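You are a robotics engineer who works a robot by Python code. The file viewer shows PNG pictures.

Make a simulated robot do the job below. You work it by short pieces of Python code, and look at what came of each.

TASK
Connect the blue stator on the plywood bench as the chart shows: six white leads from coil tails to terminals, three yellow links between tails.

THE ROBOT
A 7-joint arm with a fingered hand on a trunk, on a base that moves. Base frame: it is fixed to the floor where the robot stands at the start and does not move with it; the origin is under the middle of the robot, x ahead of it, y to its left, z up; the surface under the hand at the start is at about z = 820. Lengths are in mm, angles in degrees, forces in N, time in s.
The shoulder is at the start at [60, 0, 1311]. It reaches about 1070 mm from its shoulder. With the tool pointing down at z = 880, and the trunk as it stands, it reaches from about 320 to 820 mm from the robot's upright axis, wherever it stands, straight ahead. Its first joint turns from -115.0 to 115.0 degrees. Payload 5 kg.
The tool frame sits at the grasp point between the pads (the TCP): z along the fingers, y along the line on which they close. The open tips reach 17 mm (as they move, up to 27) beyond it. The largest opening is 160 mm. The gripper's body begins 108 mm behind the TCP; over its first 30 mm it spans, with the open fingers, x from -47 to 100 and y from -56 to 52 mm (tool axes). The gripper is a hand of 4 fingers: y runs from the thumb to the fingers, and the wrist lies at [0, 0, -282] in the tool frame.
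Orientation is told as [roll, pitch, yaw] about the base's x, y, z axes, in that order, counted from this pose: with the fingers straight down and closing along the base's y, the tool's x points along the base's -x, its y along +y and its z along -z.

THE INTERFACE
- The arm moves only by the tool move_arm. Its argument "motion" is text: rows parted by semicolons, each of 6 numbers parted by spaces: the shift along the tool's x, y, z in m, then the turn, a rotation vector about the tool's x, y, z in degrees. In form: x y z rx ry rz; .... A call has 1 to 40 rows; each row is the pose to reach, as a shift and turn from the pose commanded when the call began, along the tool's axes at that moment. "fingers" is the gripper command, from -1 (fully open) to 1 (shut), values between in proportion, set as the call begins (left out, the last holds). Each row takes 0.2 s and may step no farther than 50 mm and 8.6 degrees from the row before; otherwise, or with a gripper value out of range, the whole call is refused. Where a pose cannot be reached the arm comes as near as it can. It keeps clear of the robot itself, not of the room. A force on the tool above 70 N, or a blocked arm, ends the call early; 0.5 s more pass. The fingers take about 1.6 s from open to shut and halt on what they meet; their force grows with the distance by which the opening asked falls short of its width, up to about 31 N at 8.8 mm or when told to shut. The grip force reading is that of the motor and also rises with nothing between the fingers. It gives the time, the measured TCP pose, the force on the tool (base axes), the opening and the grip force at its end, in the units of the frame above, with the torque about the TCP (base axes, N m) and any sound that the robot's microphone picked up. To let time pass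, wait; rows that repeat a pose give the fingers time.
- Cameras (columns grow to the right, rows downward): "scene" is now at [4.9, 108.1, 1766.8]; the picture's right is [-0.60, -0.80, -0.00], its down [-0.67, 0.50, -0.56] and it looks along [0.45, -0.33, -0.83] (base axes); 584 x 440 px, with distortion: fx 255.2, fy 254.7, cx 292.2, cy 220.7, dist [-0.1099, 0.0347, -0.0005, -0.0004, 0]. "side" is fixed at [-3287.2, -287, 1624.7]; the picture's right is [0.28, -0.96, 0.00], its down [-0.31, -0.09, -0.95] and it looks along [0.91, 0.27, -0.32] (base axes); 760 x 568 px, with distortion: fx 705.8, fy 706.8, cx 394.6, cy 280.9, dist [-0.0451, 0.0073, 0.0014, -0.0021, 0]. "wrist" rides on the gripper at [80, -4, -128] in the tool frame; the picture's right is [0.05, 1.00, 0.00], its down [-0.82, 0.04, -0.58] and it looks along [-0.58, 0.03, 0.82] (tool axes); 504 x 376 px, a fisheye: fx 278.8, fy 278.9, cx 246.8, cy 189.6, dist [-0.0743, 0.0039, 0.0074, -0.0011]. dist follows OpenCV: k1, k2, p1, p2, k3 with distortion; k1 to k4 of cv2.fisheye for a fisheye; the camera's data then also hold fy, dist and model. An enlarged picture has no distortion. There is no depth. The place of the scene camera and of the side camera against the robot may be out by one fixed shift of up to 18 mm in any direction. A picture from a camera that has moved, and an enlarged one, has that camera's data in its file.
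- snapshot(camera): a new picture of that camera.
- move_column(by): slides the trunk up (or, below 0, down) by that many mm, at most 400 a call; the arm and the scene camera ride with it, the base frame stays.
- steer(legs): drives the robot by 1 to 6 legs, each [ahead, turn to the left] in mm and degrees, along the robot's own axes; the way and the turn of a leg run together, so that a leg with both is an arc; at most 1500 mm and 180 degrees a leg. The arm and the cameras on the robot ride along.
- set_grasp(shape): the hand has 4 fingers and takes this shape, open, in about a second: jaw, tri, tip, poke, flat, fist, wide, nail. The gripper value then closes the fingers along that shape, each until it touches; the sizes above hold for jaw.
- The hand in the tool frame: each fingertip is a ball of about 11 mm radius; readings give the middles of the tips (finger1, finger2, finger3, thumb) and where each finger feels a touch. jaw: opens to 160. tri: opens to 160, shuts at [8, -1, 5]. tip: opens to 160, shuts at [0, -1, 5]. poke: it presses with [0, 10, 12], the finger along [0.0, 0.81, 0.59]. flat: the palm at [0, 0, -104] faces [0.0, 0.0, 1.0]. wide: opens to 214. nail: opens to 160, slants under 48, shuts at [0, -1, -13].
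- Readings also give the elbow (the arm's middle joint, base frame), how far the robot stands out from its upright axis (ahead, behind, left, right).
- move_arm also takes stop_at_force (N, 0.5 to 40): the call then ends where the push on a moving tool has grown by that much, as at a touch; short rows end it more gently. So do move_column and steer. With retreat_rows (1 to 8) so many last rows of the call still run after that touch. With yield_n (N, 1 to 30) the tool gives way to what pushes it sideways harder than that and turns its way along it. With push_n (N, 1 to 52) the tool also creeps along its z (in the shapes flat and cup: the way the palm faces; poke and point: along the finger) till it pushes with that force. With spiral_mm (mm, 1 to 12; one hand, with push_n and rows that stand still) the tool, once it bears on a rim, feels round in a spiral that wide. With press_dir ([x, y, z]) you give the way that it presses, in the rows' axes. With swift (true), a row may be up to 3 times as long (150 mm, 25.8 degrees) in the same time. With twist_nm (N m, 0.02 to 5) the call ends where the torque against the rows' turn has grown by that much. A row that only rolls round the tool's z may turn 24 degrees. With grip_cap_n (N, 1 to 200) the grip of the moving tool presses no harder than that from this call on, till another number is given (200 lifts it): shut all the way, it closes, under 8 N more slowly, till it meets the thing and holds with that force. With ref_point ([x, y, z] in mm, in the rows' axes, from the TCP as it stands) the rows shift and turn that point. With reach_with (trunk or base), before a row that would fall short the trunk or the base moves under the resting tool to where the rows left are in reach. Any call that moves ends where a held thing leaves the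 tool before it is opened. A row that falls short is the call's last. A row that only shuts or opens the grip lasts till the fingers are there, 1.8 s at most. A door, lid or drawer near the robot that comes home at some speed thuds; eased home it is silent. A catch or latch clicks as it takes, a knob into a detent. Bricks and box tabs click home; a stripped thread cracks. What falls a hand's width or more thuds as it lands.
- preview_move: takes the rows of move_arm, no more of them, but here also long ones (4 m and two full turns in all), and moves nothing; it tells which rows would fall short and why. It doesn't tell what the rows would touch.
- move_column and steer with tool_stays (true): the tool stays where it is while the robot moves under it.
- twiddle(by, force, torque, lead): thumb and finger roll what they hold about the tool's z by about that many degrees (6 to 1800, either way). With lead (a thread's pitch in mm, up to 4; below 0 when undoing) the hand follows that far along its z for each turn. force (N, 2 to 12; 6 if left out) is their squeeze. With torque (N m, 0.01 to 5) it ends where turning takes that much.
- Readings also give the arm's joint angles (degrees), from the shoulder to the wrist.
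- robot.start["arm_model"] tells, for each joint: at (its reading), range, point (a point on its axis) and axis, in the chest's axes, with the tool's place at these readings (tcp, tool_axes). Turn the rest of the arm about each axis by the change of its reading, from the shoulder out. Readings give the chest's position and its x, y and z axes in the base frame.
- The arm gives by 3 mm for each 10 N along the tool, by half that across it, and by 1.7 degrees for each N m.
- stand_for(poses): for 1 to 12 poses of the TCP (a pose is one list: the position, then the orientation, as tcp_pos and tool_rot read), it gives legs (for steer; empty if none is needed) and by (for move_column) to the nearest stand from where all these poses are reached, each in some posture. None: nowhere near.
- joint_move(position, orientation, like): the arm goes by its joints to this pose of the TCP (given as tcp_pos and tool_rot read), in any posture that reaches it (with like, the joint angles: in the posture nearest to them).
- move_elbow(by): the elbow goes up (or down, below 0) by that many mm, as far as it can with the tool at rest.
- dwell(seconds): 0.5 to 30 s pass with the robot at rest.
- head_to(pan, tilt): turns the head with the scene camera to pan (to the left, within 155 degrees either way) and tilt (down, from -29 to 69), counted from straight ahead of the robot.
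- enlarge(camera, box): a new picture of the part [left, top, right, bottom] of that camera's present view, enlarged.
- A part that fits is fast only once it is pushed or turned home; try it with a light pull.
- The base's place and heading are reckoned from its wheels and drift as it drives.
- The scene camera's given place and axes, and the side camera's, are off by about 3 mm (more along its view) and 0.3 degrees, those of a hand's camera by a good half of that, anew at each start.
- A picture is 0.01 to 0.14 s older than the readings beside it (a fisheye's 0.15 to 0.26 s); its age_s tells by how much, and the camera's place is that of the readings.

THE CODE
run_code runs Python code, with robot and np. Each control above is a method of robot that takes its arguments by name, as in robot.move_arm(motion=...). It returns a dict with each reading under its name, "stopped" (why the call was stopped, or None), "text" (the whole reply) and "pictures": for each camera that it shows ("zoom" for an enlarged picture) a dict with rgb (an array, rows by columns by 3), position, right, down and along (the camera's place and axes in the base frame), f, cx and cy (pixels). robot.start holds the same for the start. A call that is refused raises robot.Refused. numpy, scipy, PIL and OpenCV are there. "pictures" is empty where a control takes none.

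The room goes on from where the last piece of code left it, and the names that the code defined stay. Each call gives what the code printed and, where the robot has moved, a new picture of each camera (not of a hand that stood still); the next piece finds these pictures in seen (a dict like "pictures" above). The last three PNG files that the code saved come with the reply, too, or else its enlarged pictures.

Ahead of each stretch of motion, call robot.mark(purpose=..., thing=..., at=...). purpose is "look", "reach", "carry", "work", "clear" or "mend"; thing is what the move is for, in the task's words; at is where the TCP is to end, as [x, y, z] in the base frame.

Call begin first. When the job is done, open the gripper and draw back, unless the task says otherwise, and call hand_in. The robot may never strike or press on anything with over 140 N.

Request:
begin()

```text
The code runs in /workdir/runs/start0.
time: 0.0
tcp_pos: [-16.7, -464.7, 1248.4]
tool_rot: [0.0, 0.0, 0.0]
contact_force: [-0.4, 0.0, -0.8]
torque: [0.02, 0.01, 0.0]
width: 159.9
grip_force: 0.0
shape: jaw
fingertips: [[30.1, 90.4, 7.5], [-0.4, 90.1, 7.2], [-29.9, 90.1, 7.2], [0.1, -91.9, 4.4]]
joint angles: [62.2, 13.3, -42.0, 108.5, -10.3, 72.9, 141.5]
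elbow: [91.5, -116.4, 1682.5]
trunk travel left (down, up): [-920.0, 70.0]
robot x, y, heading: [-1.0, 2.4, -0.1]
stands out: [302.0, 302.0, 345.0, 574.0]
chest position: [-0.6, -0.0, 1310.2]
chest axes: [[1.0, 0.0, 0.0], [0.0, 1.0, 0.0001], [0.0, -0.0001, 1.0]]
head pan, tilt: [-36.7, 56.2]
at 0 s; pictures: scene, wrist, side
```

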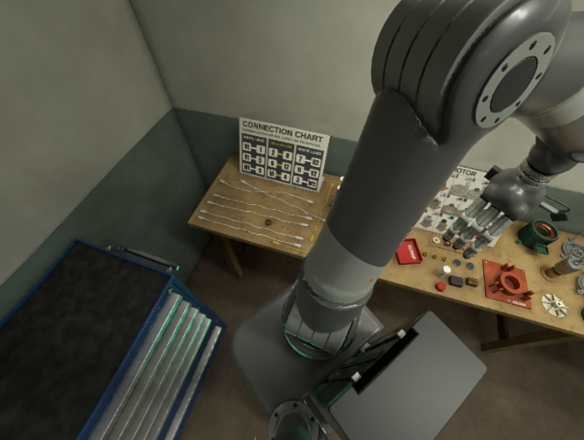

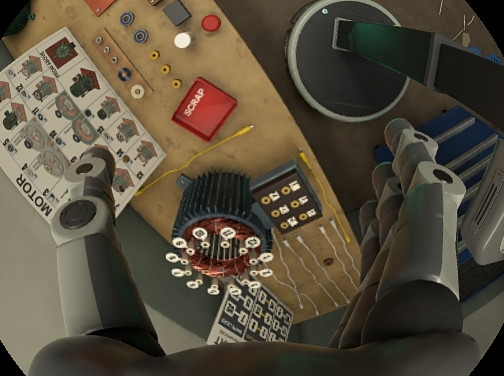

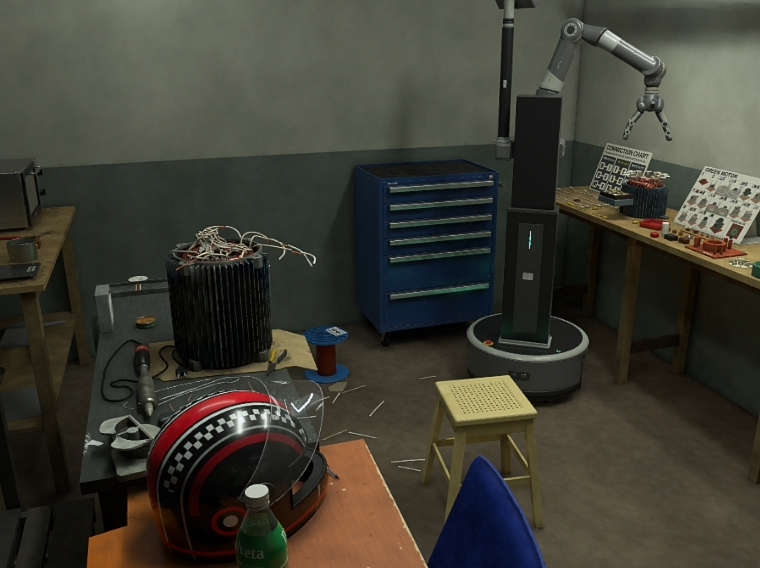

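```python
import numpy as np, cv2
from PIL import Image
print(robot.start.keys())
print(robot.start['arm_model'])
for k,v in robot.start['pictures'].items():
    print(k,{a:(b if a!='rgb' else b.shape) for a,b in v.items()})
r=robot.enlarge(camera='scene',box=[225,105,345,200])
print(r['text'])
z=r['pictures']['zoom']; print({a:(b if a!='rgb' else b.shape) for a,b in z.items()})
Image.fromarray(z['rgb']).save('a.png')
r=robot.enlarge(camera='wrist',box=[150,150,330,310])
z=r['pictures']['zoom']
Image.fromarray(z['rgb']).save('b.png')
r=robot.enlarge(camera='scene',box=[180,160,345,270])
z=r['pictures']['zoom']
Image.fromarray(z['rgb']).save('c.png')
```

```text
dict_keys(['stopped', 'text', 'time', 'tcp_pos', 'tool_rot', 'contact_force', 'torque', 'width', 'grip_force', 'shape', 'fingertips', 'joint angles', 'elbow', 'trunk travel left (down, up)', 'robot x, y, heading', 'stands out', 'chest position', 'chest axes', 'head pan, tilt', 'pictures', 'arm_model'])
{'at': [62.2, 13.28, -42.01, 108.47, -10.25, 72.93, 141.51], 'range': [[-112.0, 112.0], [-18.0, 155.0], [-147.0, 147.0], [2.0, 147.0], [-164.0, 164.0], [-164.0, 164.0], [-172.0, 172.0]], 'point': [[60.0, 0.1, -99.9], [60.0, 0.1, 0.1], [72.4, -23.5, 113.0], [91.4, -116.1, 369.9], [57.5, -241.2, 345.1], [-16.1, -465.3, 219.4], [-16.1, -465.3, 149.4]], 'axis': [[0.0, -0.0001, -1.0], [0.8846, 0.4664, 0.0], [0.1071, -0.2032, 0.9733], [0.961, -0.2297, -0.1537], [-0.2756, -0.8385, -0.4701], [0.6778, -0.5389, -0.5001], [0.0, -0.0001, -1.0]], 'slides': [False, False, False, False, False, False, False], 'tcp': [-16.1, -465.3, -62.3], 'tool_axes': [[-1.0, 0.0, 0.0], [-0.0001, 1.0, -0.0001], [0.0, -0.0001, -1.0]]}
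scene {'position': array([   4.9,  108.1, 1766.8]), 'right': array([-5.974e-01, -8.020e-01, -1.000e-04]), 'down': array([-0.6663,  0.4964, -0.5564]), 'along': array([ 0.4463, -0.3324, -0.8309]), 'f': 255.2, 'cx': 292.2, 'cy': 220.7, 'fy': 254.7, 'dist': array([-0.1099,  0.0347, -0.0005, -0.0004,  0.    ]), 'model': 'radial', 'age_s': 0.029, 'rgb': (440, 584, 3)}
wrist {'position': array([ -96.9, -469.5, 1375. ]), 'right': array([-5.070e-02,  9.988e-01, -9.000e-04]), 'down': array([0.8151, 0.0419, 0.5779]), 'along': array([ 0.5772,  0.0286, -0.8161]), 'f': 278.8, 'cx': 246.8, 'cy': 189.6, 'fy': 278.9, 'dist': array([-0.0743,  0.0039,  0.0074, -0.0011]), 'model': 'fisheye', 'age_s': 0.17, 'rgb': (376, 504, 3)}
side {'position': array([-3287.2,  -287. ,  1624.7]), 'right': array([ 0.2848, -0.9586,  0.    ]), 'down': array([-0.3061, -0.0909, -0.9476]), 'along': array([ 0.9084,  0.2699, -0.3193]), 'f': 705.8, 'cx': 394.6, 'cy': 280.9, 'fy': 706.8, 'dist': array([-0.0451,  0.0073,  0.0014, -0.0021,  0.    ]), 'model': 'radial', 'age_s': 0.097, 'rgb': (568, 760, 3)}
4.50 times; it has an f, cx and cy of its own
{'position': array([   4.9,  108.1, 1766.8]), 'right': array([-5.974e-01, -8.020e-01, -1.000e-04]), 'down': array([-0.6663,  0.4964, -0.5564]), 'along': array([ 0.4463, -0.3324, -0.8309]), 'f': 1147.4, 'cx': 325.4, 'cy': 536.1, 'age_s': 0.029, 'rgb': (443, 584, 3)}
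at 0 s; pictures: a.png, b.png, c.png
```

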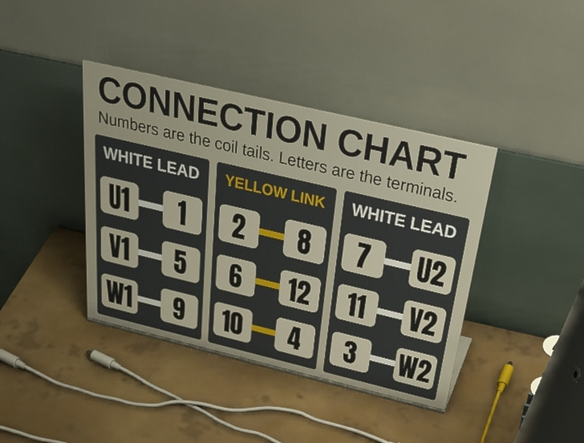

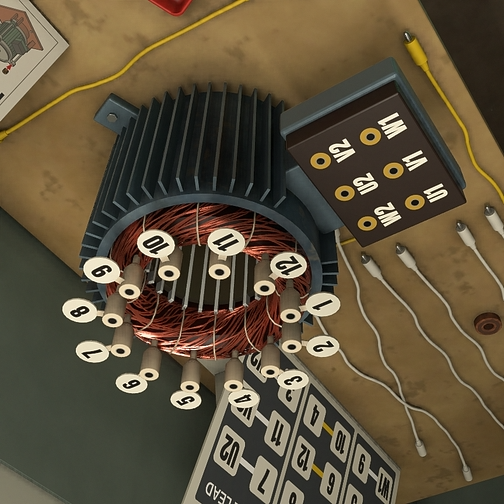

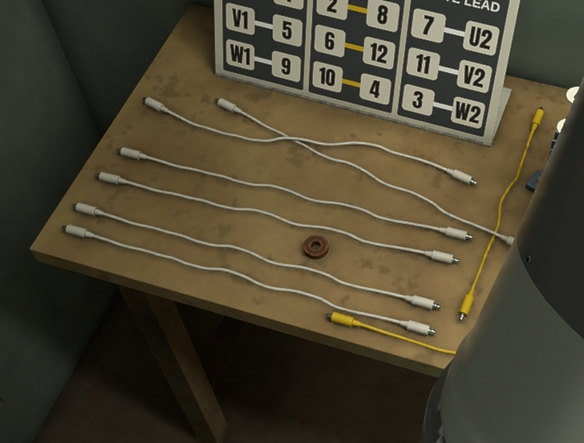

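```python
def zoom(cam,box,name=None):
    r=robot.enlarge(camera=cam,box=[int(b) for b in box])
    z=r['pictures']['zoom']
    if name: Image.fromarray(z['rgb']).save(name)
    return z
Z={}
Z['w_ring']=zoom('wrist',[165,215,280,300],'a.png')
Z['w_term']=zoom('wrist',[245,140,345,250],'b.png')
Z['side']=zoom('side',[560,130,700,240],'c.png')
```

```text
at 0 s; pictures: a.png, b.png, c.png
```

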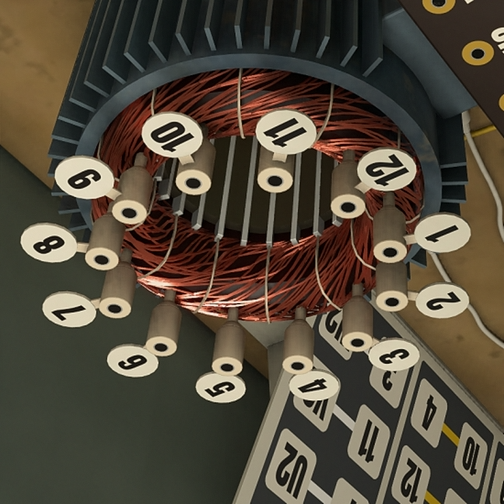

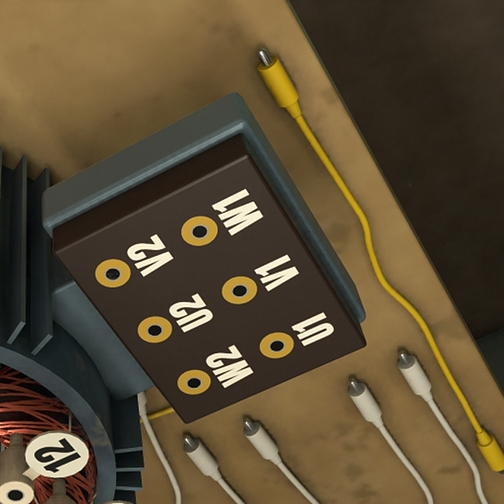

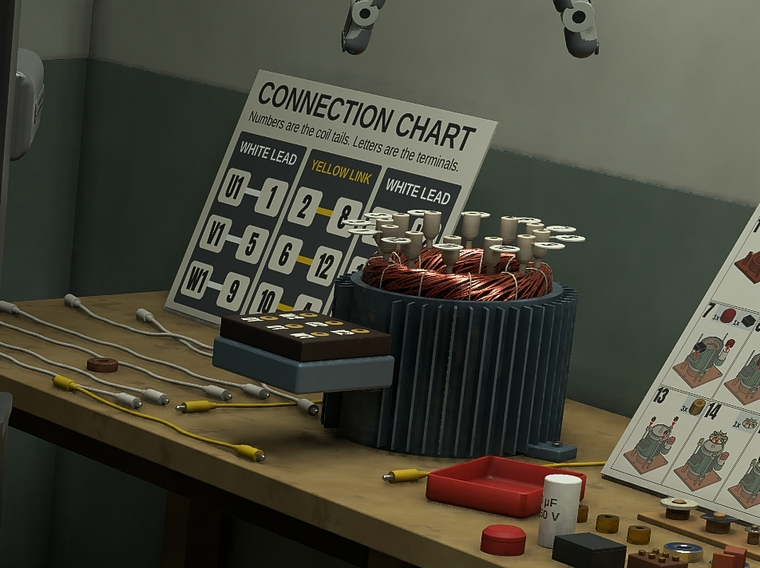

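```python
def ray(p,u,v):
    u=float(u);v=float(v)
    if 'dist' in p and p.get('dist') is not None:
        K=np.array([[p['f'],0,p['cx']],[0,p.get('fy',p['f']),p['cy']],[0,0,1.]])
        pt=np.array([[[u,v]]],dtype=np.float64)
        if p['model']=='fisheye': q=cv2.fisheye.undistortPoints(pt,K,np.array(p['dist'],dtype=float))[0,0]
        else: q=cv2.undistortPointsIter(pt,K,np.array(p['dist'],dtype=float),None,None,(cv2.TERM_CRITERIA_COUNT|cv2.TERM_CRITERIA_EPS,100,1e-9))[0,0]
    else:
        q=np.array([(u-p['cx'])/p['f'],(v-p['cy'])/p['f']])
    d=p['right']*q[0]+p['down']*q[1]+p['along']
    return np.array(p['position'],float),d/np.linalg.norm(d)
def onz(p,u,v,z):
    o,d=ray(p,u,v); return o+d*(z-o[2])/d[2]
def proj(p,X):
    X=np.atleast_2d(np.array(X,float))-p['position']
    c=np.stack([X@p['right'],X@p['down'],X@p['along']],1)
    if 'dist' in p and p.get('dist') is not None:
        K=np.array([[p['f'],0,p['cx']],[0,p.get('fy',p['f']),p['cy']],[0,0,1.]])
        if p['model']=='fisheye':
            q,_=cv2.fisheye.projectPoints(c.reshape(-1,1,3),np.zeros(3),np.zeros(3),K,np.array(p['dist'],float))
        else:
            q,_=cv2.projectPoints(c.reshape(-1,1,3),np.zeros(3),np.zeros(3),K,np.array(p['dist'],float))
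        return q.reshape(-1,2)
    return np.stack([p['cx']+p['f']*c[:,0]/c[:,2],p['cy']+p['f']*c[:,1]/c[:,2]],1)
def tri(*obs):
    A=np.zeros((3,3));b=np.zeros(3);R=[]
    for p,u,v in obs:
        o,d=ray(p,u,v);M=np.eye(3)-np.outer(d,d);A+=M;b+=M@o;R.append((o,M))
    X=np.linalg.solve(A,b)
    return X,[round(float(np.linalg.norm(M@(X-o))),2) for o,M in R]
np.set_printoptions(precision=1,suppress=True,linewidth=160)
Z['s_leads']=zoom('scene',[180,160,345,270])
print('yellow near tip',tri((Z['w_term'],263,52),(Z['side'],263,458)))
print('white tip a',tri((Z['w_term'],404,352),(Z['s_leads'],435,331)), tri((Z['w_term'],404,352),(Z['side'],139,405)))
print('white tip b',tri((Z['w_term'],353,383),(Z['s_leads'],439,307)))
print('white tip c',tri((Z['w_term'],249,420),(Z['s_leads'],459,260)))
print('white tip d',tri((Z['w_term'],188,438),(Z['s_leads'],472,237)))
print('board corner',tri((Z['w_term'],246,152),(Z['side'],300,339)))
print('board corner',tri((Z['w_term'],54,250),(Z['side'],392,335)))
print('sock 11',tri((Z['w_ring'],275,181),(Z['side'],415,233)))
Z['w_y']=zoom('wrist',[110,100,270,220],'a.png')
Z['s_y']=zoom('scene',[290,175,350,260],'b.png')
Z['side2']=zoom('side',[545,170,650,230],'c.png')
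```

```text
yellow near tip (array([ 175.3, -335.6,  828.3]), [1.52, 1.52])
white tip a (array([ 374. , -221.1,  832. ]), [4.59, 4.59]) (array([ 373.4, -215.4,  827.9]), [2.6, 2.6])
white tip b (array([ 398.8, -246.2,  831.8]), [2.79, 2.79])
white tip c (array([ 434.9, -306.3,  832.7]), [4.59, 4.59])
white tip d (array([ 453.4, -342.4,  831.3]), [3.98, 3.98])
board corner (array([ 165.4, -360.4,  944.6]), [4.27, 4.27])
board corner (array([ 221.4, -441.1,  943.2]), [1.81, 1.81])
sock 11 (array([ 270. , -470.8, 1031.9]), [18.91, 18.91])
at 0 s; pictures: a.png, b.png, c.png
```

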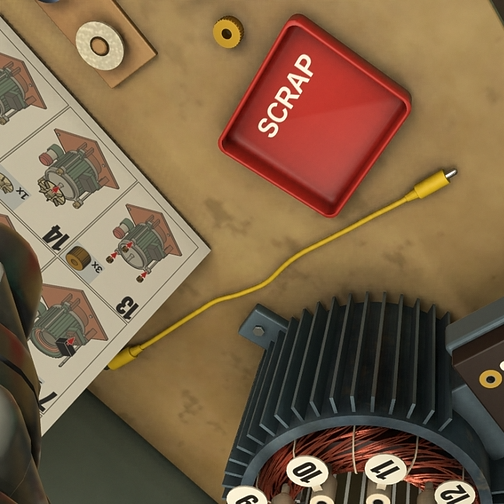

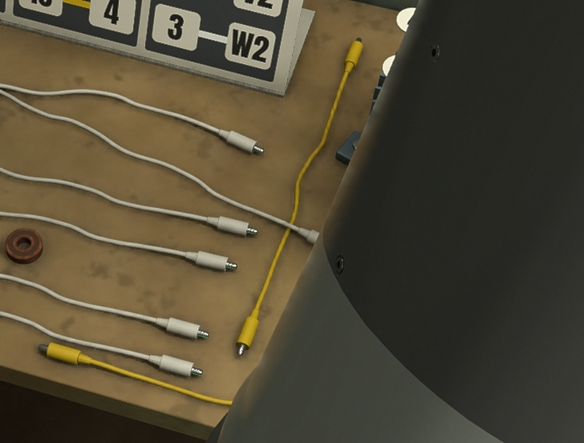

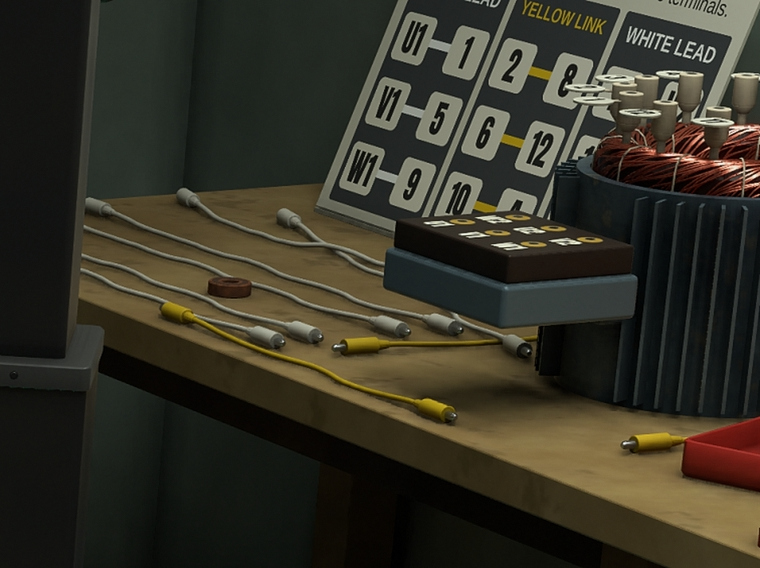

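```python
def ortho(p,x0,x1,y0,y1,z,s=1.0,name=None,grid=50):
    # image: columns = +x , rows = -y
    xs=np.arange(x0,x1,1/s); ys=np.arange(y1,y0,-1/s)
    X,Y=np.meshgrid(xs,ys)
    P=np.stack([X.ravel(),Y.ravel(),np.full(X.size,z)],1)
    q=proj(p,P).astype(np.float32).reshape(X.shape+(2,))
    im=cv2.remap(p['rgb'],q[...,0],q[...,1],cv2.INTER_CUBIC)
    im=np.ascontiguousarray(im)
    if grid:
        for x in np.arange(np.ceil(x0/grid)*grid,x1,grid):
            c=int((x-x0)*s); im[::4,c]=(0,255,255); cv2.putText(im,str(int(x)),(c+1,10),0,0.33,(0,255,255))
        for y in np.arange(np.ceil(y0/grid)*grid,y1,grid):
            r=int((y1-y)*s); 
            if r<im.shape[0]: im[r,::4]=(0,255,255); cv2.putText(im,str(int(y)),(0,r-1),0,0.33,(0,255,255))
    if name: Image.fromarray(im).save(name)
    return im
S=robot.start['pictures']
ortho(S['scene'],-100,950,-800,150,824,0.9,'a.png',100)
ortho(S['wrist'],-100,950,-800,150,824,0.9,'b.png',100)
```

```text
at 0 s; pictures: a.png, b.png
```

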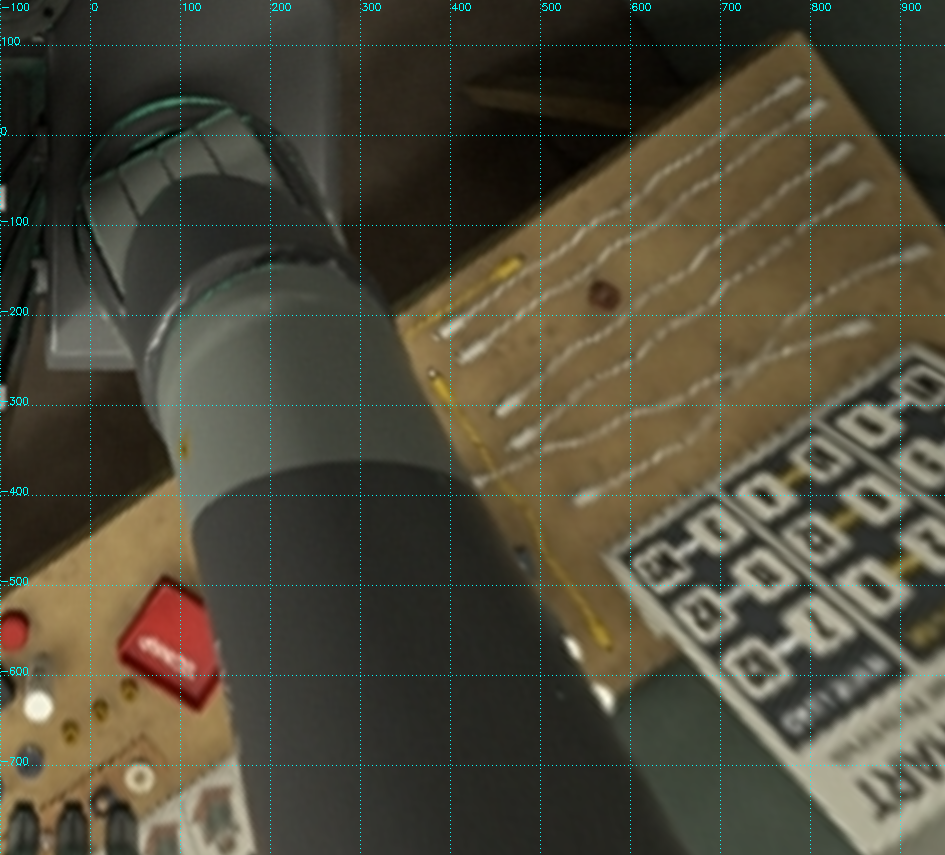

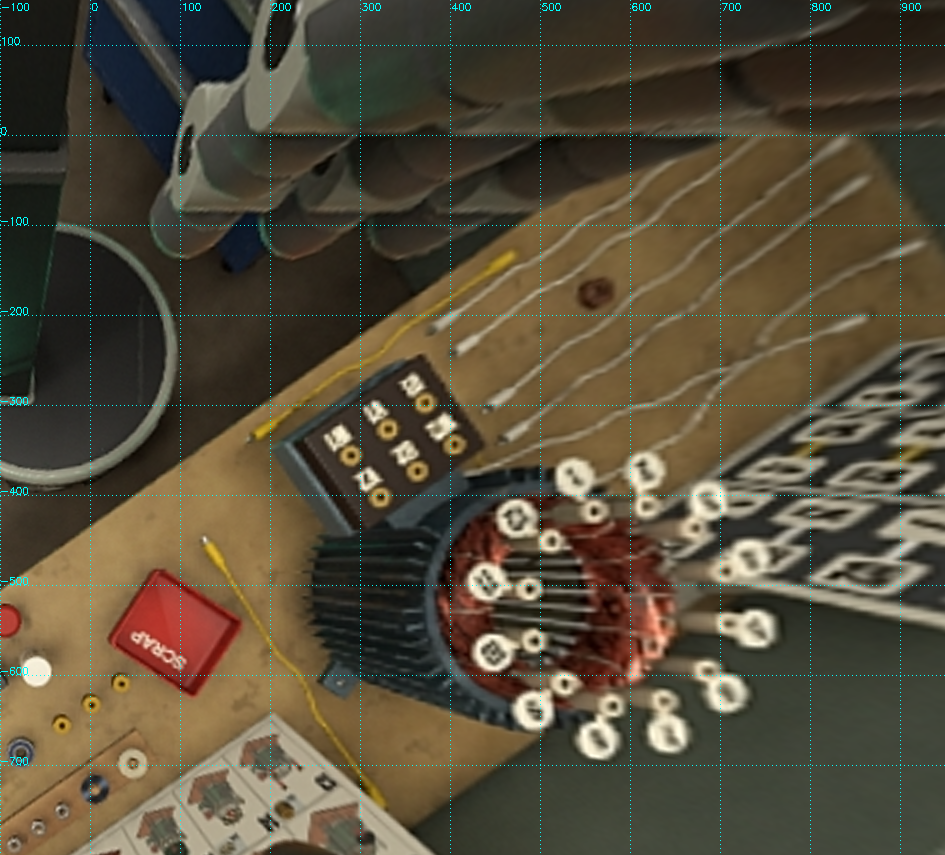

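```python
Z['th']=zoom('wrist',[40,130,150,250],'a.png')
Z['fi']=zoom('side',[600,50,710,150],'b.png')
Z['fi2']=zoom('scene',[430,160,560,270],'c.png')
```

```text
at 0 s; pictures: a.png, b.png, c.png
```

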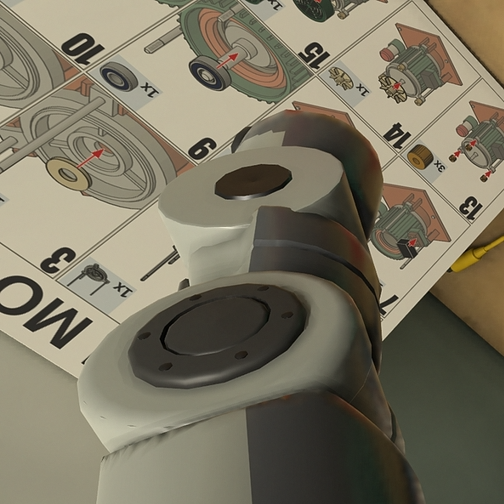

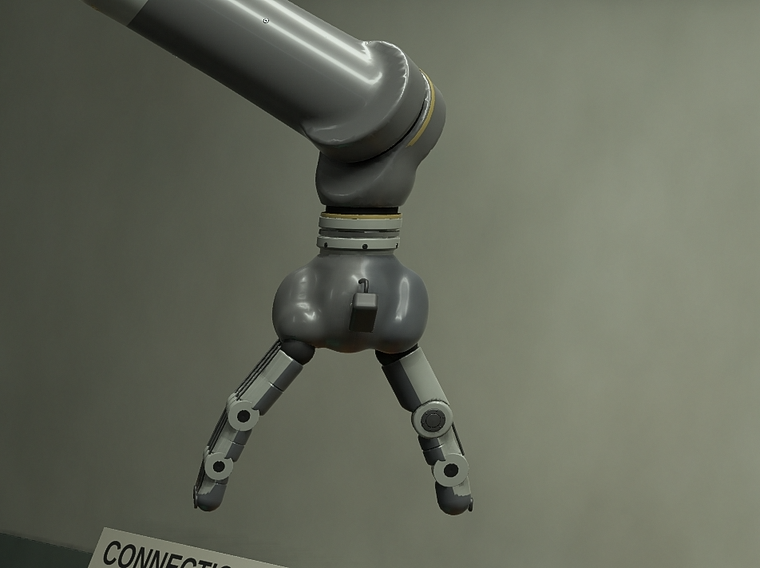

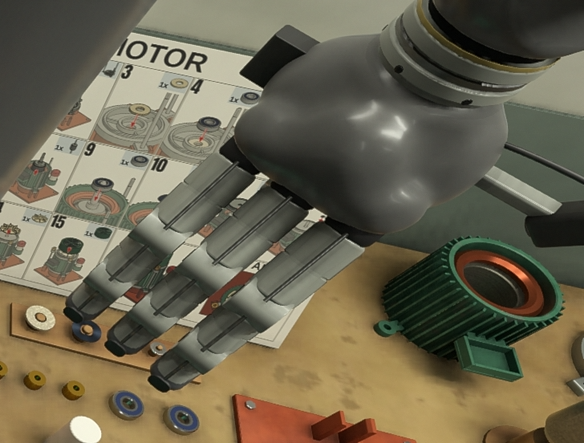

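```python
Z['p1']=zoom('wrist',[285,140,325,180],'a.png')
Z['p2']=zoom('scene',[285,225,325,255],'b.png')
Z['p3']=zoom('side',[615,160,680,205],'c.png')
for k in ['p1','p2','p3']: print(k,Z[k]['f'],Z[k]['rgb'].shape)
```

```text
p1 1880.1 (504, 504, 3)
p2 3691.5 (443, 584, 3)
p3 8030.3 (568, 760, 3)
at 0 s; pictures: a.png, b.png, c.png
```

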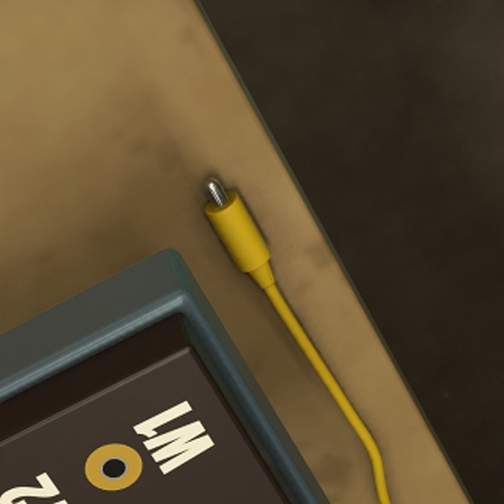

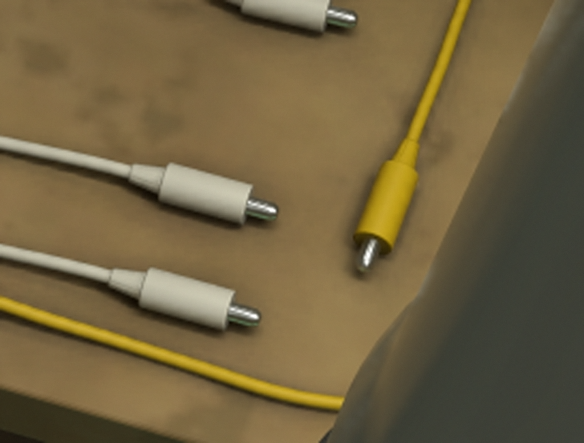

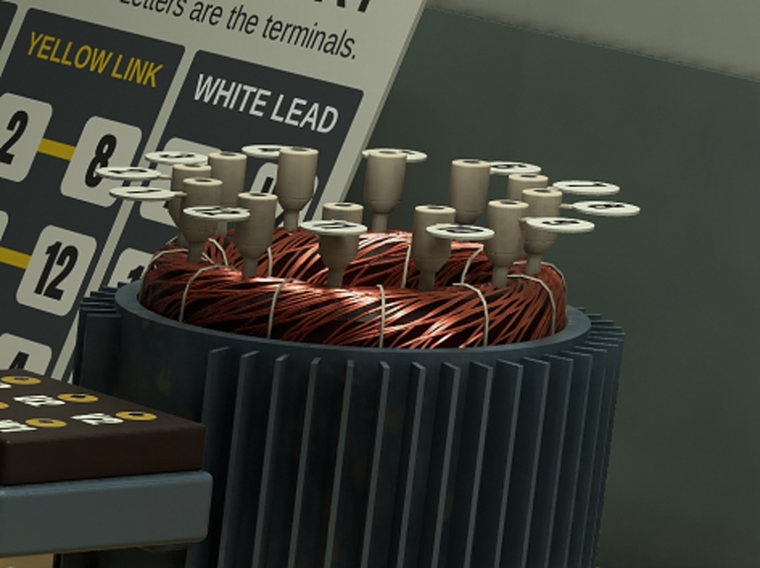

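```python
p=Z['p2']
a=onz(p,166,178,826.5);b=onz(p,247,203,826.5);c=onz(p,279,211,826.5);d=onz(p,130,173,826.5)
print('body',np.linalg.norm(a-b),'pin',np.linalg.norm(b-c),'cone',np.linalg.norm(a-d))
dist=(a-p['position'])@p['along']; print(dist, 'dia',43*dist/p['f'], 'pin dia',20*dist/p['f'],'cable',14*dist/p['f'])
p=Z['p1']
a=onz(p,222,202,826.5);b=onz(p,256,263,826.5);c=onz(p,211,178,826.5)
print('body',np.linalg.norm(a-b),'pin',np.linalg.norm(a-c))
dist=(a-p['position'])@p['along']; print(dist,'dia',35*dist/p['f'])
wr={1:(390,245),2:(394,301),3:(358,342),4:(297,365),5:(228,366),6:(162,347),7:(115,308),8:(101,259),9:(128,212),10:(194,183),11:(275,181),12:(348,206)}
sd={11:(342,206),10:(434,208),9:(508,203),8:(542,191),7:(527,177),6:(470,162),5:(386,153),4:(298,150),3:(228,155),2:(191,167),1:(203,181),12:(257,196)}
T0={}
for k in range(1,13):
    X,e=tri((Z['w_ring'],*wr[k]),(Z['p3'],*sd[k])); T0[k]=X; print(k,X,e)
wt={'W1':(200,231),'V1':(240,290),'U1':(277,345),'V2':(113,273),'U2':(155,329),'W2':(194,382)}
st={'W1':(46,423),'V2':(136,415),'U2':(78,398),'W2':(21,380)}
for k in st:
    X,e=tri((Z['w_term'],*wt[k]),(Z['p3'],*st[k])); print(k,X,e)
for k in wt: T0[k]=onz(Z['w_term'],*wt[k],943); print(k,T0[k])
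C=np.mean([T0[k] for k in range(1,13)],0); print(C,[round(np.linalg.norm((T0[k]-C)[:2]),1) for k in range(1,13)])
```

```text
body 25.08824155736907 pin 9.674001586671823 cone 10.709346686899156
1084.9354916887632 dia 12.637742419779716 pin dia 5.8780197301301005 cable 4.11461381109107
body 26.609545805758447 pin 9.786591815137356
612.5534579378256 dia 11.403314200214826
1 [ 312.7 -433.2 1029.6] [2.65, 2.65]
2 [ 355.2 -428.9 1028.4] [2.18, 2.18]
3 [ 387.8 -444.9 1029.1] [2.26, 2.26]
4 [ 407.8 -474.9 1029.6] [2.8, 2.8]
5 [ 409.3 -510.9 1030.1] [2.41, 2.41]
6 [ 393.9 -544.2 1030.6] [2.14, 2.14]
7 [ 363.9 -565.7 1030.3] [2.11, 2.11]
8 [ 327.  -569.4 1030.7] [2.02, 2.02]
9 [ 294.2 -554.3 1030.4] [2.22, 2.22]
10 [ 274.5 -523.8 1029.9] [2.04, 2.04]
11 [ 272.6 -487.6 1028.9] [2.28, 2.28]
12 [ 287.9 -454.2 1028.6] [2.38, 2.38]
W1 [ 208.4 -376.4  942.3] [1.96, 1.96]
V2 [ 233.3 -412.9  943.1] [2.16, 2.16]
U2 [ 266.3 -389.9  942.5] [2.16, 2.16]
W2 [ 299.3 -366.9  942.4] [2.28, 2.28]
W1 [ 207.4 -378.5  943. ]
V1 [ 239.8 -355.6  943. ]
U1 [ 272.2 -332.8  943. ]
V2 [ 232.9 -415.1  943. ]
U2 [ 265.3 -392.2  943. ]
W2 [ 298.  -369.3  943. ]
[ 340.6 -499.3 1029.7] [np.float64(71.8), np.float64(72.0), np.float64(72.1), np.float64(71.5), np.float64(69.7), np.float64(69.7), np.float64(70.3), np.float64(71.4), np.float64(71.9), np.float64(70.5), np.float64(69.0), np.float64(69.4)]
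at 0 s; pictures: none, as the robot has not moved
```

```python
from scipy.spatial.transform import Rotation as Rot, Slerp
R0=np.diag([-1.,1,-1])
K=np.array([0,0,1.])
ang=np.radians(35.1)
U=np.array([np.cos(ang),np.sin(ang),0]); N=np.array([np.sin(ang),-np.cos(ang),0])
def un(X): X=np.array(X,float); return np.array([X@U,X@N,X[2]])
def B(u,n,z): return u*U+n*N+z*K
def rpy2R(r): return Rot.from_euler('xyz',r,degrees=True).as_matrix()@R0
def R2rpy(R): return Rot.from_matrix(R@R0.T).as_euler('xyz',degrees=True)
def hv(a): a=np.radians(a); return np.array([np.cos(a),np.sin(a),0])
def nrm(v): return np.array(v,float)/np.linalg.norm(v)
def Rpick(p,th,opt='B',roll=0):
    p=nrm([p[0],p[1],0]); t=np.radians(th)
    z=p*np.sin(t)-K*np.cos(t); x=-(p*np.cos(t)+K*np.sin(t))
    if opt=='A': x=-x
    y=np.cross(z,x); R=np.stack([x,y,z],1)
    if roll:
        s=np.sign(np.cross(p,y)@K); R=Rot.from_rotvec(p*s*np.radians(roll)).as_matrix()@R
    return R
def Rins(a,th,opt='B'):
    h=hv(a); t=np.radians(th)
    z=-h*np.cos(t)-K*np.sin(t); x=K*np.cos(t)-h*np.sin(t)
    if opt=='A': x=-x
    return np.stack([x,np.cross(z,x),z],1)
robot.mark(purpose='reach',thing='first white lead',at=[560,-390,900])
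r=robot.set_grasp(shape='tip'); last=r
print(r['text'])
for k in T0: print(k,un(T0[k]))
```

```text
time: 0.9
tcp_pos: [-16.7, -464.7, 1248.4]
tool_rot: [0.0, 0.0, 0.0]
contact_force: [-0.7, -0.1, -0.1]
torque: [-0.02, 0.02, 0.0]
width: 159.9
grip_force: 0.0
shape: tip
fingertips: [[30.3, 122.2, -11.4], [-0.4, 90.1, 7.2], [-29.5, 121.6, -12.5], [0.6, -92.8, 4.2]]
joint angles: [62.2, 13.3, -42.0, 108.5, -10.3, 72.9, 141.5]
elbow: [91.5, -116.4, 1682.5]
trunk travel left (down, up): [-920.0, 70.0]
robot x, y, heading: [-1.0, 2.4, -0.1]
stands out: [302.0, 302.0, 345.0, 574.0]
chest position: [-0.6, -0.0, 1310.2]
chest axes: [[1.0, 0.0, 0.0], [0.0, 1.0, 0.0001], [0.0, -0.0001, 1.0]]
head pan, tilt: [-36.7, 56.2]
1 [   6.8  534.2 1029.6]
2 [  44.   555.1 1028.4]
3 [  61.5  587.  1029.1]
4 [  60.6  623.1 1029.6]
5 [  41.1  653.3 1030.1]
6 [   9.4  671.8 1030.6]
7 [ -27.5  672.1 1030.3]
8 [ -59.8  653.9 1030.7]
9 [ -78.   622.7 1030.4]
10 [ -76.6  586.4 1029.9]
11 [ -57.3  555.7 1028.9]
12 [ -25.7  537.1 1028.6]
W1 [-47.9 428.9 943. ]
V1 [ -8.3 428.8 943. ]
U1 [ 31.3 428.8 943. ]
V2 [-48.1 473.6 943. ]
U2 [ -8.5 473.4 943. ]
W2 [ 31.5 473.5 943. ]
at 1 s; pictures: scene, wrist, side
```

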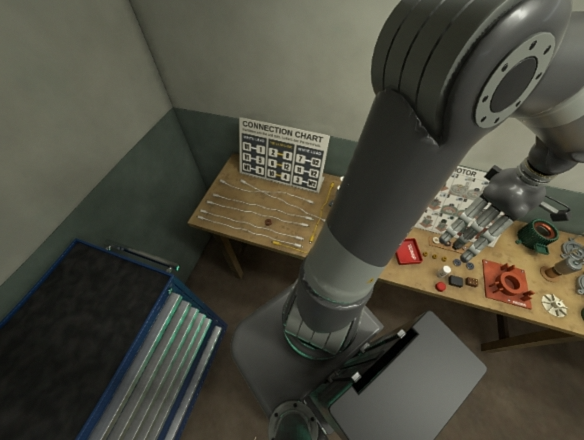

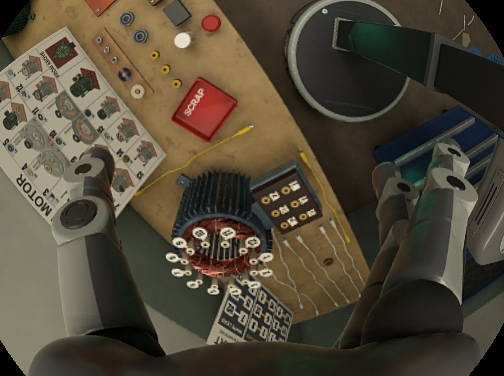

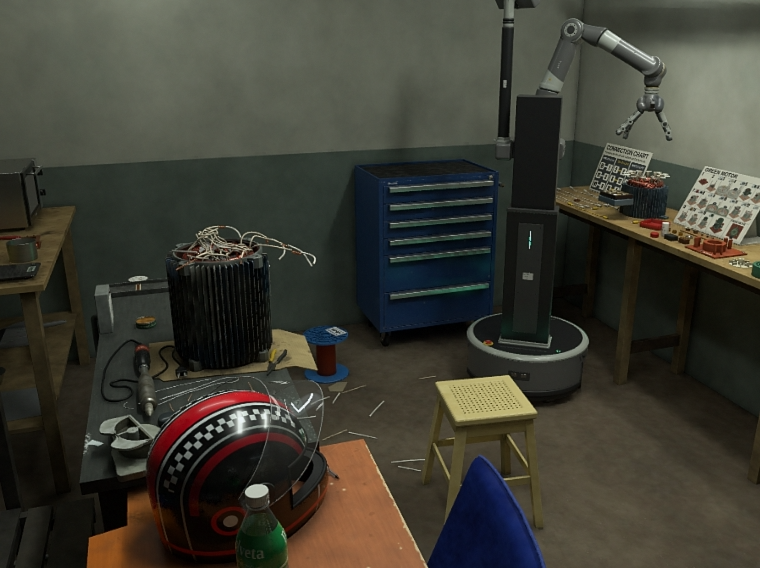

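```python
import time
zc=zoom('scene',[225,105,345,200])
print('chart TL',un(tri((zc,83,61),(Z['side'],259,69))[0]))
print('chart TR',un(tri((zc,497,148),(Z['side'],498,122))[0]))
print('chart BL',un(tri((zc,87,319),(Z['side'],164,313))[0]))
print('chart BR',un(onz(zc,443,410,820)),'foot',un(onz(zc,471,338,820)))
sc=S['scene']
print('bench corner near',un(onz(Z['s_leads'],30,250,820)),'far',un(onz(Z['s_leads'],190,5,820)),'back',un(onz(zc,520,333,820)))
print('poster corner',un(onz(Z['w_y'],211,250,822)), 'scrap',un(onz(Z['w_y'],330,215,840)),un(onz(Z['w_y'],412,105,840)))
print('board',[un(onz(Z['w_term'],*q,943)) for q in [(246,152),(54,250),(187,421),(366,347)]])
def orthoB(p,u0,u1,n0,n1,z,s=1.0,name=None,grid=50):
    # seen from the robot: columns = -u , rows = -n
    us=np.arange(u1,u0,-1/s); ns=np.arange(n1,n0,-1/s)
    Uu,Nn=np.meshgrid(us,ns)
    P=Uu.reshape(-1,1)*U+Nn.reshape(-1,1)*N+z*K
    q=proj(p,P).astype(np.float32).reshape(Uu.shape+(2,))
    im=np.ascontiguousarray(cv2.remap(p['rgb'],q[...,0],q[...,1],cv2.INTER_CUBIC))
    if grid:
        for x in np.arange(np.ceil(u0/grid)*grid,u1,grid):
            c=int(round((u1-x)*s))
            if c<im.shape[1]: im[::5,c]=(0,255,255); cv2.putText(im,str(int(x)),(c+1,10),0,0.35,(0,255,255))
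        for y in np.arange(np.ceil(n0/grid)*grid,n1,grid):
            r=int(round((n1-y)*s))
            if r<im.shape[0]: im[r,::5]=(0,255,255); cv2.putText(im,str(int(y)),(0,r-1),0,0.35,(0,255,255))
    if name: Image.fromarray(im).save(name)
    return im
orthoB(Z['s_leads'],80,760,340,840,826,1.6,'a.png')
zz=zoom('wrist',[260,200,370,330]); orthoB(zz,80,760,340,840,826,1.6,'b.png')
zz=zoom('scene',[240,175,280,205],'c.png')
```

```text
chart TL [ 605.7  793.8 1094.7]
chart TR [ 192.4  792.4 1093.4]
chart BL [614.3 706.7 822.7]
chart BR [195.6 710.5 820. ] foot [192.9 822.  820. ]
bench corner near [709.2 356.7 820. ] far [715.8 839.  820. ] back [142.3 846.7 820. ]
poster corner [-199.7  641.3  822. ] scrap [-178.7  533.5  840. ] [-215.7  434.   840. ]
board [array([-74.3, 393.2, 943. ]), array([-73.6, 489.6, 943. ]), array([ 53.1, 488.8, 943. ]), array([ 55.2, 393.2, 943. ])]
at 1 s; pictures: a.png, b.png, c.png
```

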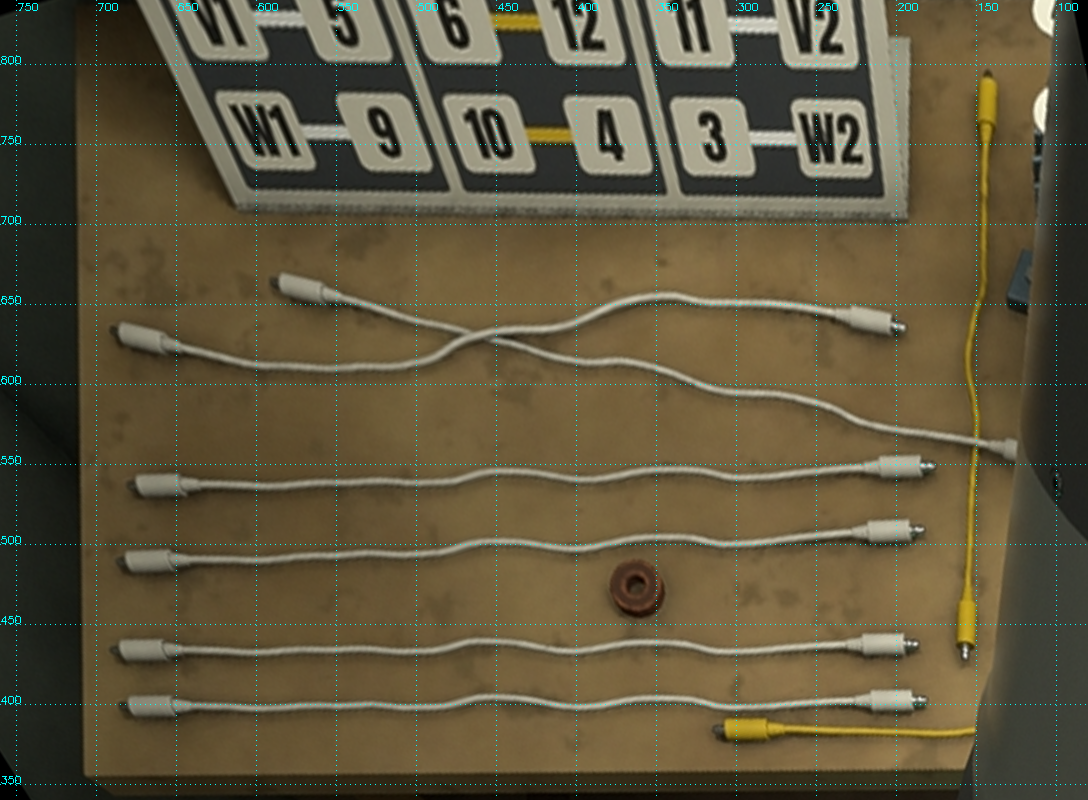

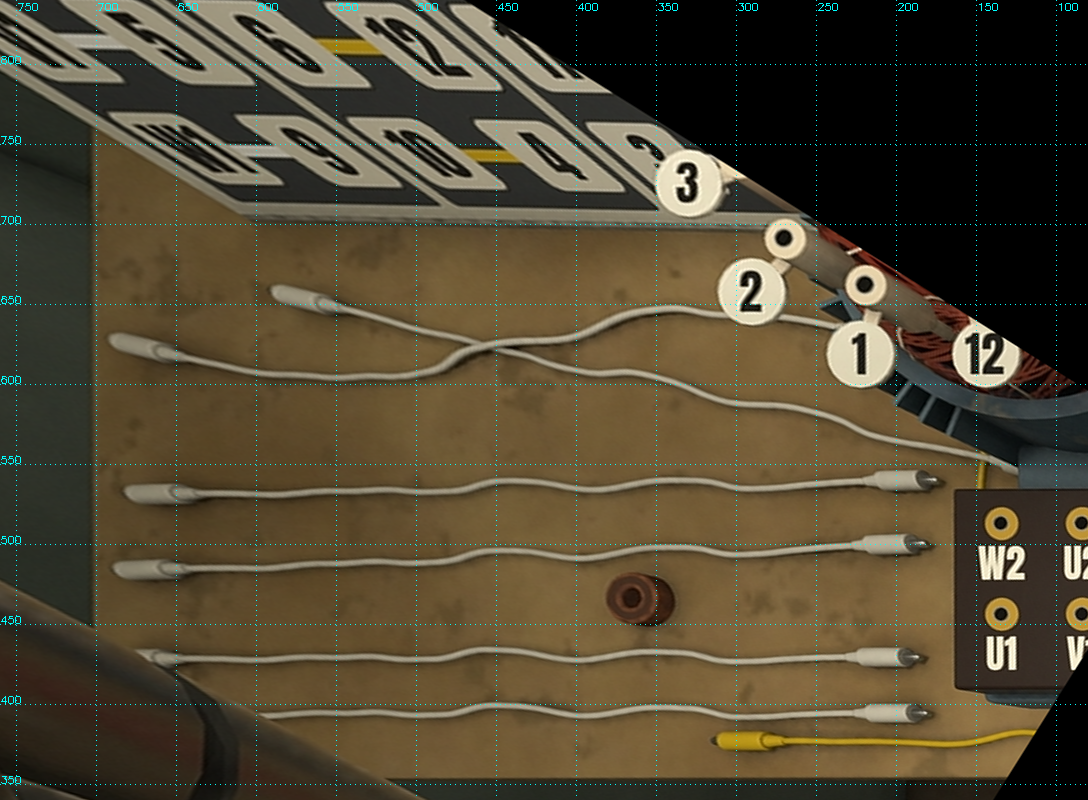

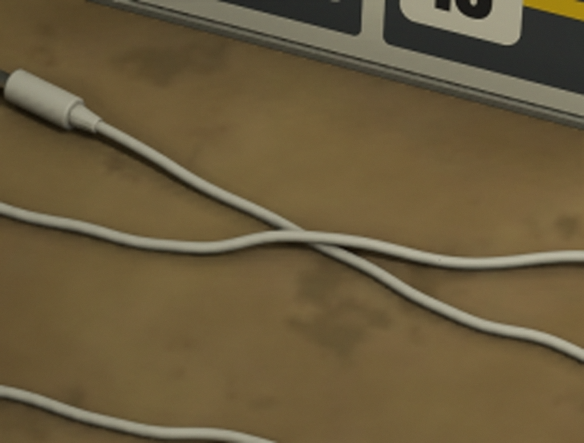

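```python
from scipy.interpolate import PchipInterpolator, CubicSpline
from scipy.spatial.transform import RotationSpline
CMD=[np.array(last['tcp_pos'],float),rpy2R(last['tool_rot'])]
def meas(r=None):
    r=r or last
    return np.array(r['tcp_pos'],float),rpy2R(r['tool_rot'])
def rows(poses,base=None):
    p0,Ra=base or CMD; out=[]
    for p,R in poses:
        d=Ra.T@(np.array(p)-p0)/1000; w=Rot.from_matrix(Ra.T@R).as_rotvec(degrees=True)
        out.append('%.5f %.5f %.5f %.3f %.3f %.3f'%(*d,*w))
    return '; '.join(out)
def path(wps,v=40.,w=7.8,start=None,ease=True):
    wps=[start or tuple(CMD)]+list(wps)
    P=np.array([a for a,b in wps],float); Rs=Rot.from_matrix(np.array([b for a,b in wps]))
    seg=[max(np.linalg.norm(P[i+1]-P[i])/v,np.degrees((Rs[i].inv()*Rs[i+1]).magnitude())/w,1e-3) for i in range(len(P)-1)]
    t=np.concatenate([[0],np.cumsum(seg)])
    Pb=np.array([un(a) for a in P])
    fp=PchipInterpolator(t,Pb) ; fr=Slerp(t,Rs)
    tt=np.linspace(0,t[-1],600); Q=fp(tt); Q=Q[:,:1]*U+Q[:,1:2]*N+Q[:,2:3]*K; RR=fr(tt)
    ds=np.maximum(np.linalg.norm(np.diff(Q,axis=0),axis=1)/v,np.degrees((RR[:-1].inv()*RR[1:]).magnitude())/w)+1e-9
    s=np.concatenate([[0],np.cumsum(ds)]); L=s[-1]
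    n=max(1,int(np.ceil(L+(1.4 if ease and L>1 else 0))))
    wt=np.ones(n)
    if ease and n>=4: wt[0]=0.45; wt[-1]=0.35; wt[-2]=0.8
    ss=np.cumsum(wt)/wt.sum()*L
    ti=np.clip(np.interp(ss,s,tt),0,t[-1]); Q=fp(ti); Q=Q[:,:1]*U+Q[:,1:2]*N+Q[:,2:3]*K
    return [(Q[i],fr(ti[i]).as_matrix()) for i in range(n)]
LOG=[]
def brief(r):
    p,R=meas(r)
    print('t',r['time'],'un',un(p),'err',p-CMD[0],'rot err',Rot.from_matrix(R@CMD[1].T).as_rotvec(degrees=True),'F',r['contact_force'],'w',r['width'],'g',r['grip_force'],'stop',r['stopped'])
def run(poses,verbose=False,**kw):
    global last
    r=robot.move_arm(motion=rows(poses),**kw); last=r
    LOG.append((poses,kw,r['text']))
    if r['stopped'] or kw.get('push_n'):
        CMD[0],CMD[1]=meas(r)
    else: CMD[0],CMD[1]=np.array(poses[-1][0],float),poses[-1][1]
    if verbose or r['stopped']: print(r['text'])
    brief(r); return r
def fw(w): return float(np.clip(1-2*w/160,-1,1))
# hand as spheres (tool frame)
def hand(w=20):
    S_=[]
    def line(a,b,r0,r1,n,nm):
        for t in np.linspace(0,1,n): S_.append((np.array(a)*(1-t)+np.array(b)*t,r0*(1-t)+r1*t,nm))
    h=w/2
    line((0,11+h,7),(0,14+h,-25),11,13,6,'f2');line((0,14+h,-25),(0,38+h/2,-62),13,14,5,'f2');line((0,38+h/2,-62),(0,35,-104),14,13,5,'f2')
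    line((0,-13-h,5),(0,-16-h,-27),13,14,6,'th');line((0,-16-h,-27),(0,-40-h/2,-62),14,17,5,'th');line((0,-40-h/2,-62),(0,-35,-104),17,16,5,'th')
    for x in(-30,30): line((x,122,-12),(x,105,-42),11,13,5,'idle');line((x,105,-42),(x,40,-104),13,14,9,'idle')
    for x,y in[(-22,28),(22,28),(0,-25),(-18,-12),(18,-12)]: S_.append((np.array((x,y,-135.)),31,'palm'))
    line((86,-4,-124),(100,-4,-150),15,15,3,'cam');line((60,-4,-160),(100,-4,-155),7,7,3,'cam')
    line((0,0,-175),(0,0,-225),36,36,4,'wrist');line((0,0,-245),(0,0,-310),48,55,4,'wrist')
    return np.array([s[0] for s in S_]),np.array([s[1] for s in S_],float),[s[2] for s in S_]
SC=np.array([-8.4,604.5])
PLUGS={}
def dbox(Q,lo,hi):
    d=np.maximum(np.array(lo)-Q,Q-np.array(hi)); return np.linalg.norm(np.maximum(d,0),axis=1)+np.minimum(d.max(1),0)
def dcyl(Q,c,r,z0,z1):
    d=np.stack([np.linalg.norm(Q[:,:2]-c,axis=1)-r,np.maximum(z0-Q[:,2],Q[:,2]-z1)],1); return np.linalg.norm(np.maximum(d,0),axis=1)+np.minimum(d.max(1),0)
def dslab(Q,u0,u1,a,b):
    a=np.array(a,float);b=np.array(b,float);t=np.clip((Q[:,1:]-a)@(b-a)/((b-a)@(b-a)),0,1)
    d=np.linalg.norm(Q[:,1:]-a-t[:,None]*(b-a),axis=1); du=np.maximum(np.maximum(u0-Q[:,0],Q[:,0]-u1),0); return np.hypot(d,du)-2
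def env(Q):
    E={'table':dbox(Q,(-1500,357,780),(712,845,820)),'stator':dcyl(Q,SC,110,820,985),'coil':dcyl(Q,SC,90,985,1005),
       'board':np.minimum(dbox(Q,(-74,392,920),(56,500,943)),dbox(Q,(-80,386,898),(62,500,922))),
       'chart':dslab(Q,192,614,(706,820),(793,1095)),'poster':dslab(Q,-700,-198,(640,820),(790,1120)),'wall':860-Q[:,1]}
    E['tails']=np.min([dcyl(Q,un(T0[k])[:2],8.5,1000,1030) for k in range(1,13)],0)
    E['labels']=np.min([dcyl(Q,SC+nrm(un(T0[k])[:2]-SC)*97,15,1023,1027) for k in range(1,13)],0)
    for k in PLUGS:
        q=un(T0[k]); E['plug%s'%k]=np.minimum(dcyl(Q,q[:2],6,q[2],q[2]+26),dcyl(Q,q[:2],3.5,q[2],q[2]+38))
    return E
def clear(poses,w=20,top=5,show=True):
    C_,r_,nm=hand(w); best={}
    for i,(p,R) in enumerate(poses):
        W=C_@R.T+p; Q=np.stack([W@U,W@N,W[:,2]],1)
        for k,d in env(Q).items():
            d=d-r_
            for part in set(nm):
                m=min(d[j] for j in range(len(nm)) if nm[j]==part)
                if (k,part) not in best or m<best[(k,part)][0]: best[(k,part)]=(m,i)
    o=sorted(best.items(),key=lambda a:a[1][0])[:top]
    if show: print('clear:',', '.join('%s-%s %.0f@%d'%(k[0],k[1],v[0],v[1]) for k,v in o))
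    return o[0][1][0]
def prev(poses):
    r=robot.preview_move(motion=rows(poses)); print(r['text']); return r
# key poses
Rp=Rpick(-U,30,'B',2); P4=B(198,544,833)
Rm1=Rot.from_rotvec(K*np.radians(105)).as_matrix()@R0
wp=[(B(-30,440,1200),Rm1),(B(200,520,1010),Rot.from_rotvec(K*np.radians(-25)).as_matrix()@Rpick(-U,24,'B',0)),(P4+B(15,0,60),Rp)]
pp=path(wp); print(len(pp)); clear(pp,100); prev(pp)
for a in (80,100,125):
    Ri=Rins(a,30); print(a); 
    q=[wp[0],wp[1],(P4,Rp),(B(150,500,1020),Rp),(T0['U2']+K*60,Ri),(T0['U2']+K*19,Ri)]
    clear(q[-1:],12); prev(q)
```

```text
30
clear: labels-idle 22@25, tails-idle 40@24, labels-f2 41@23, stator-idle 43@25, coil-idle 46@25
would fall short: row 25, 26, 27, 28, 29, 30 (row 25: the arm would meet the robot's body; short by 10.0 mm and 135.0 degrees; another posture of the arm reaches the last pose; with reach_with the robot looks for a place from which the rows are in reach)
fingertips at the last pose, as now bent (base frame): [[584.0, -405.0, 893.0], [537.0, -399.0, 890.0], [541.0, -434.0, 923.0], [433.0, -249.0, 886.0]]
80
clear: stator-th -8@0, board-th 4@0, board-f2 4@0, board-idle 12@0, stator-f2 19@0
would fall short: row 2, 3, 4, 5 (row 2: the arm would meet the robot's body; short by 136.0 mm and 121.0 degrees; another posture of the arm reaches the last pose; with reach_with the robot looks for a place from which the rows are in reach)
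fingertips at the last pose, as now bent (base frame): [[145.0, -376.0, 994.0], [176.0, -383.0, 958.0], [150.0, -347.0, 942.0], [357.0, -412.0, 960.0]]
100
clear: stator-th -3@0, board-th 4@0, board-f2 4@0, board-idle 6@0, stator-f2 13@0
would fall short: row 2, 3, 4, 5, 6 (row 2: the arm would meet the robot's body; short by 136.0 mm and 121.0 degrees; another posture of the arm reaches the last pose; with reach_with the robot looks for a place from which the rows are in reach)
fingertips at the last pose, as now bent (base frame): [[146.0, -419.0, 994.0], [178.0, -415.0, 958.0], [141.0, -389.0, 942.0], [358.0, -380.0, 960.0]]
125
clear: board-th 4@0, board-f2 4@0, stator-th 5@0, stator-f2 5@0, board-idle 16@0
would fall short: row 2, 3, 4, 5, 6 (row 2: the arm would meet the robot's body; short by 136.0 mm and 121.0 degrees; the last pose is in reach with the trunk moved by 50.0 mm; with reach_with the robot looks for a place from which the rows are in reach)
fingertips at the last pose, as now bent (base frame): [[168.0, -467.0, 994.0], [196.0, -450.0, 958.0], [151.0, -442.0, 942.0], [344.0, -342.0, 960.0]]
at 1 s; pictures: scene, wrist, side
```

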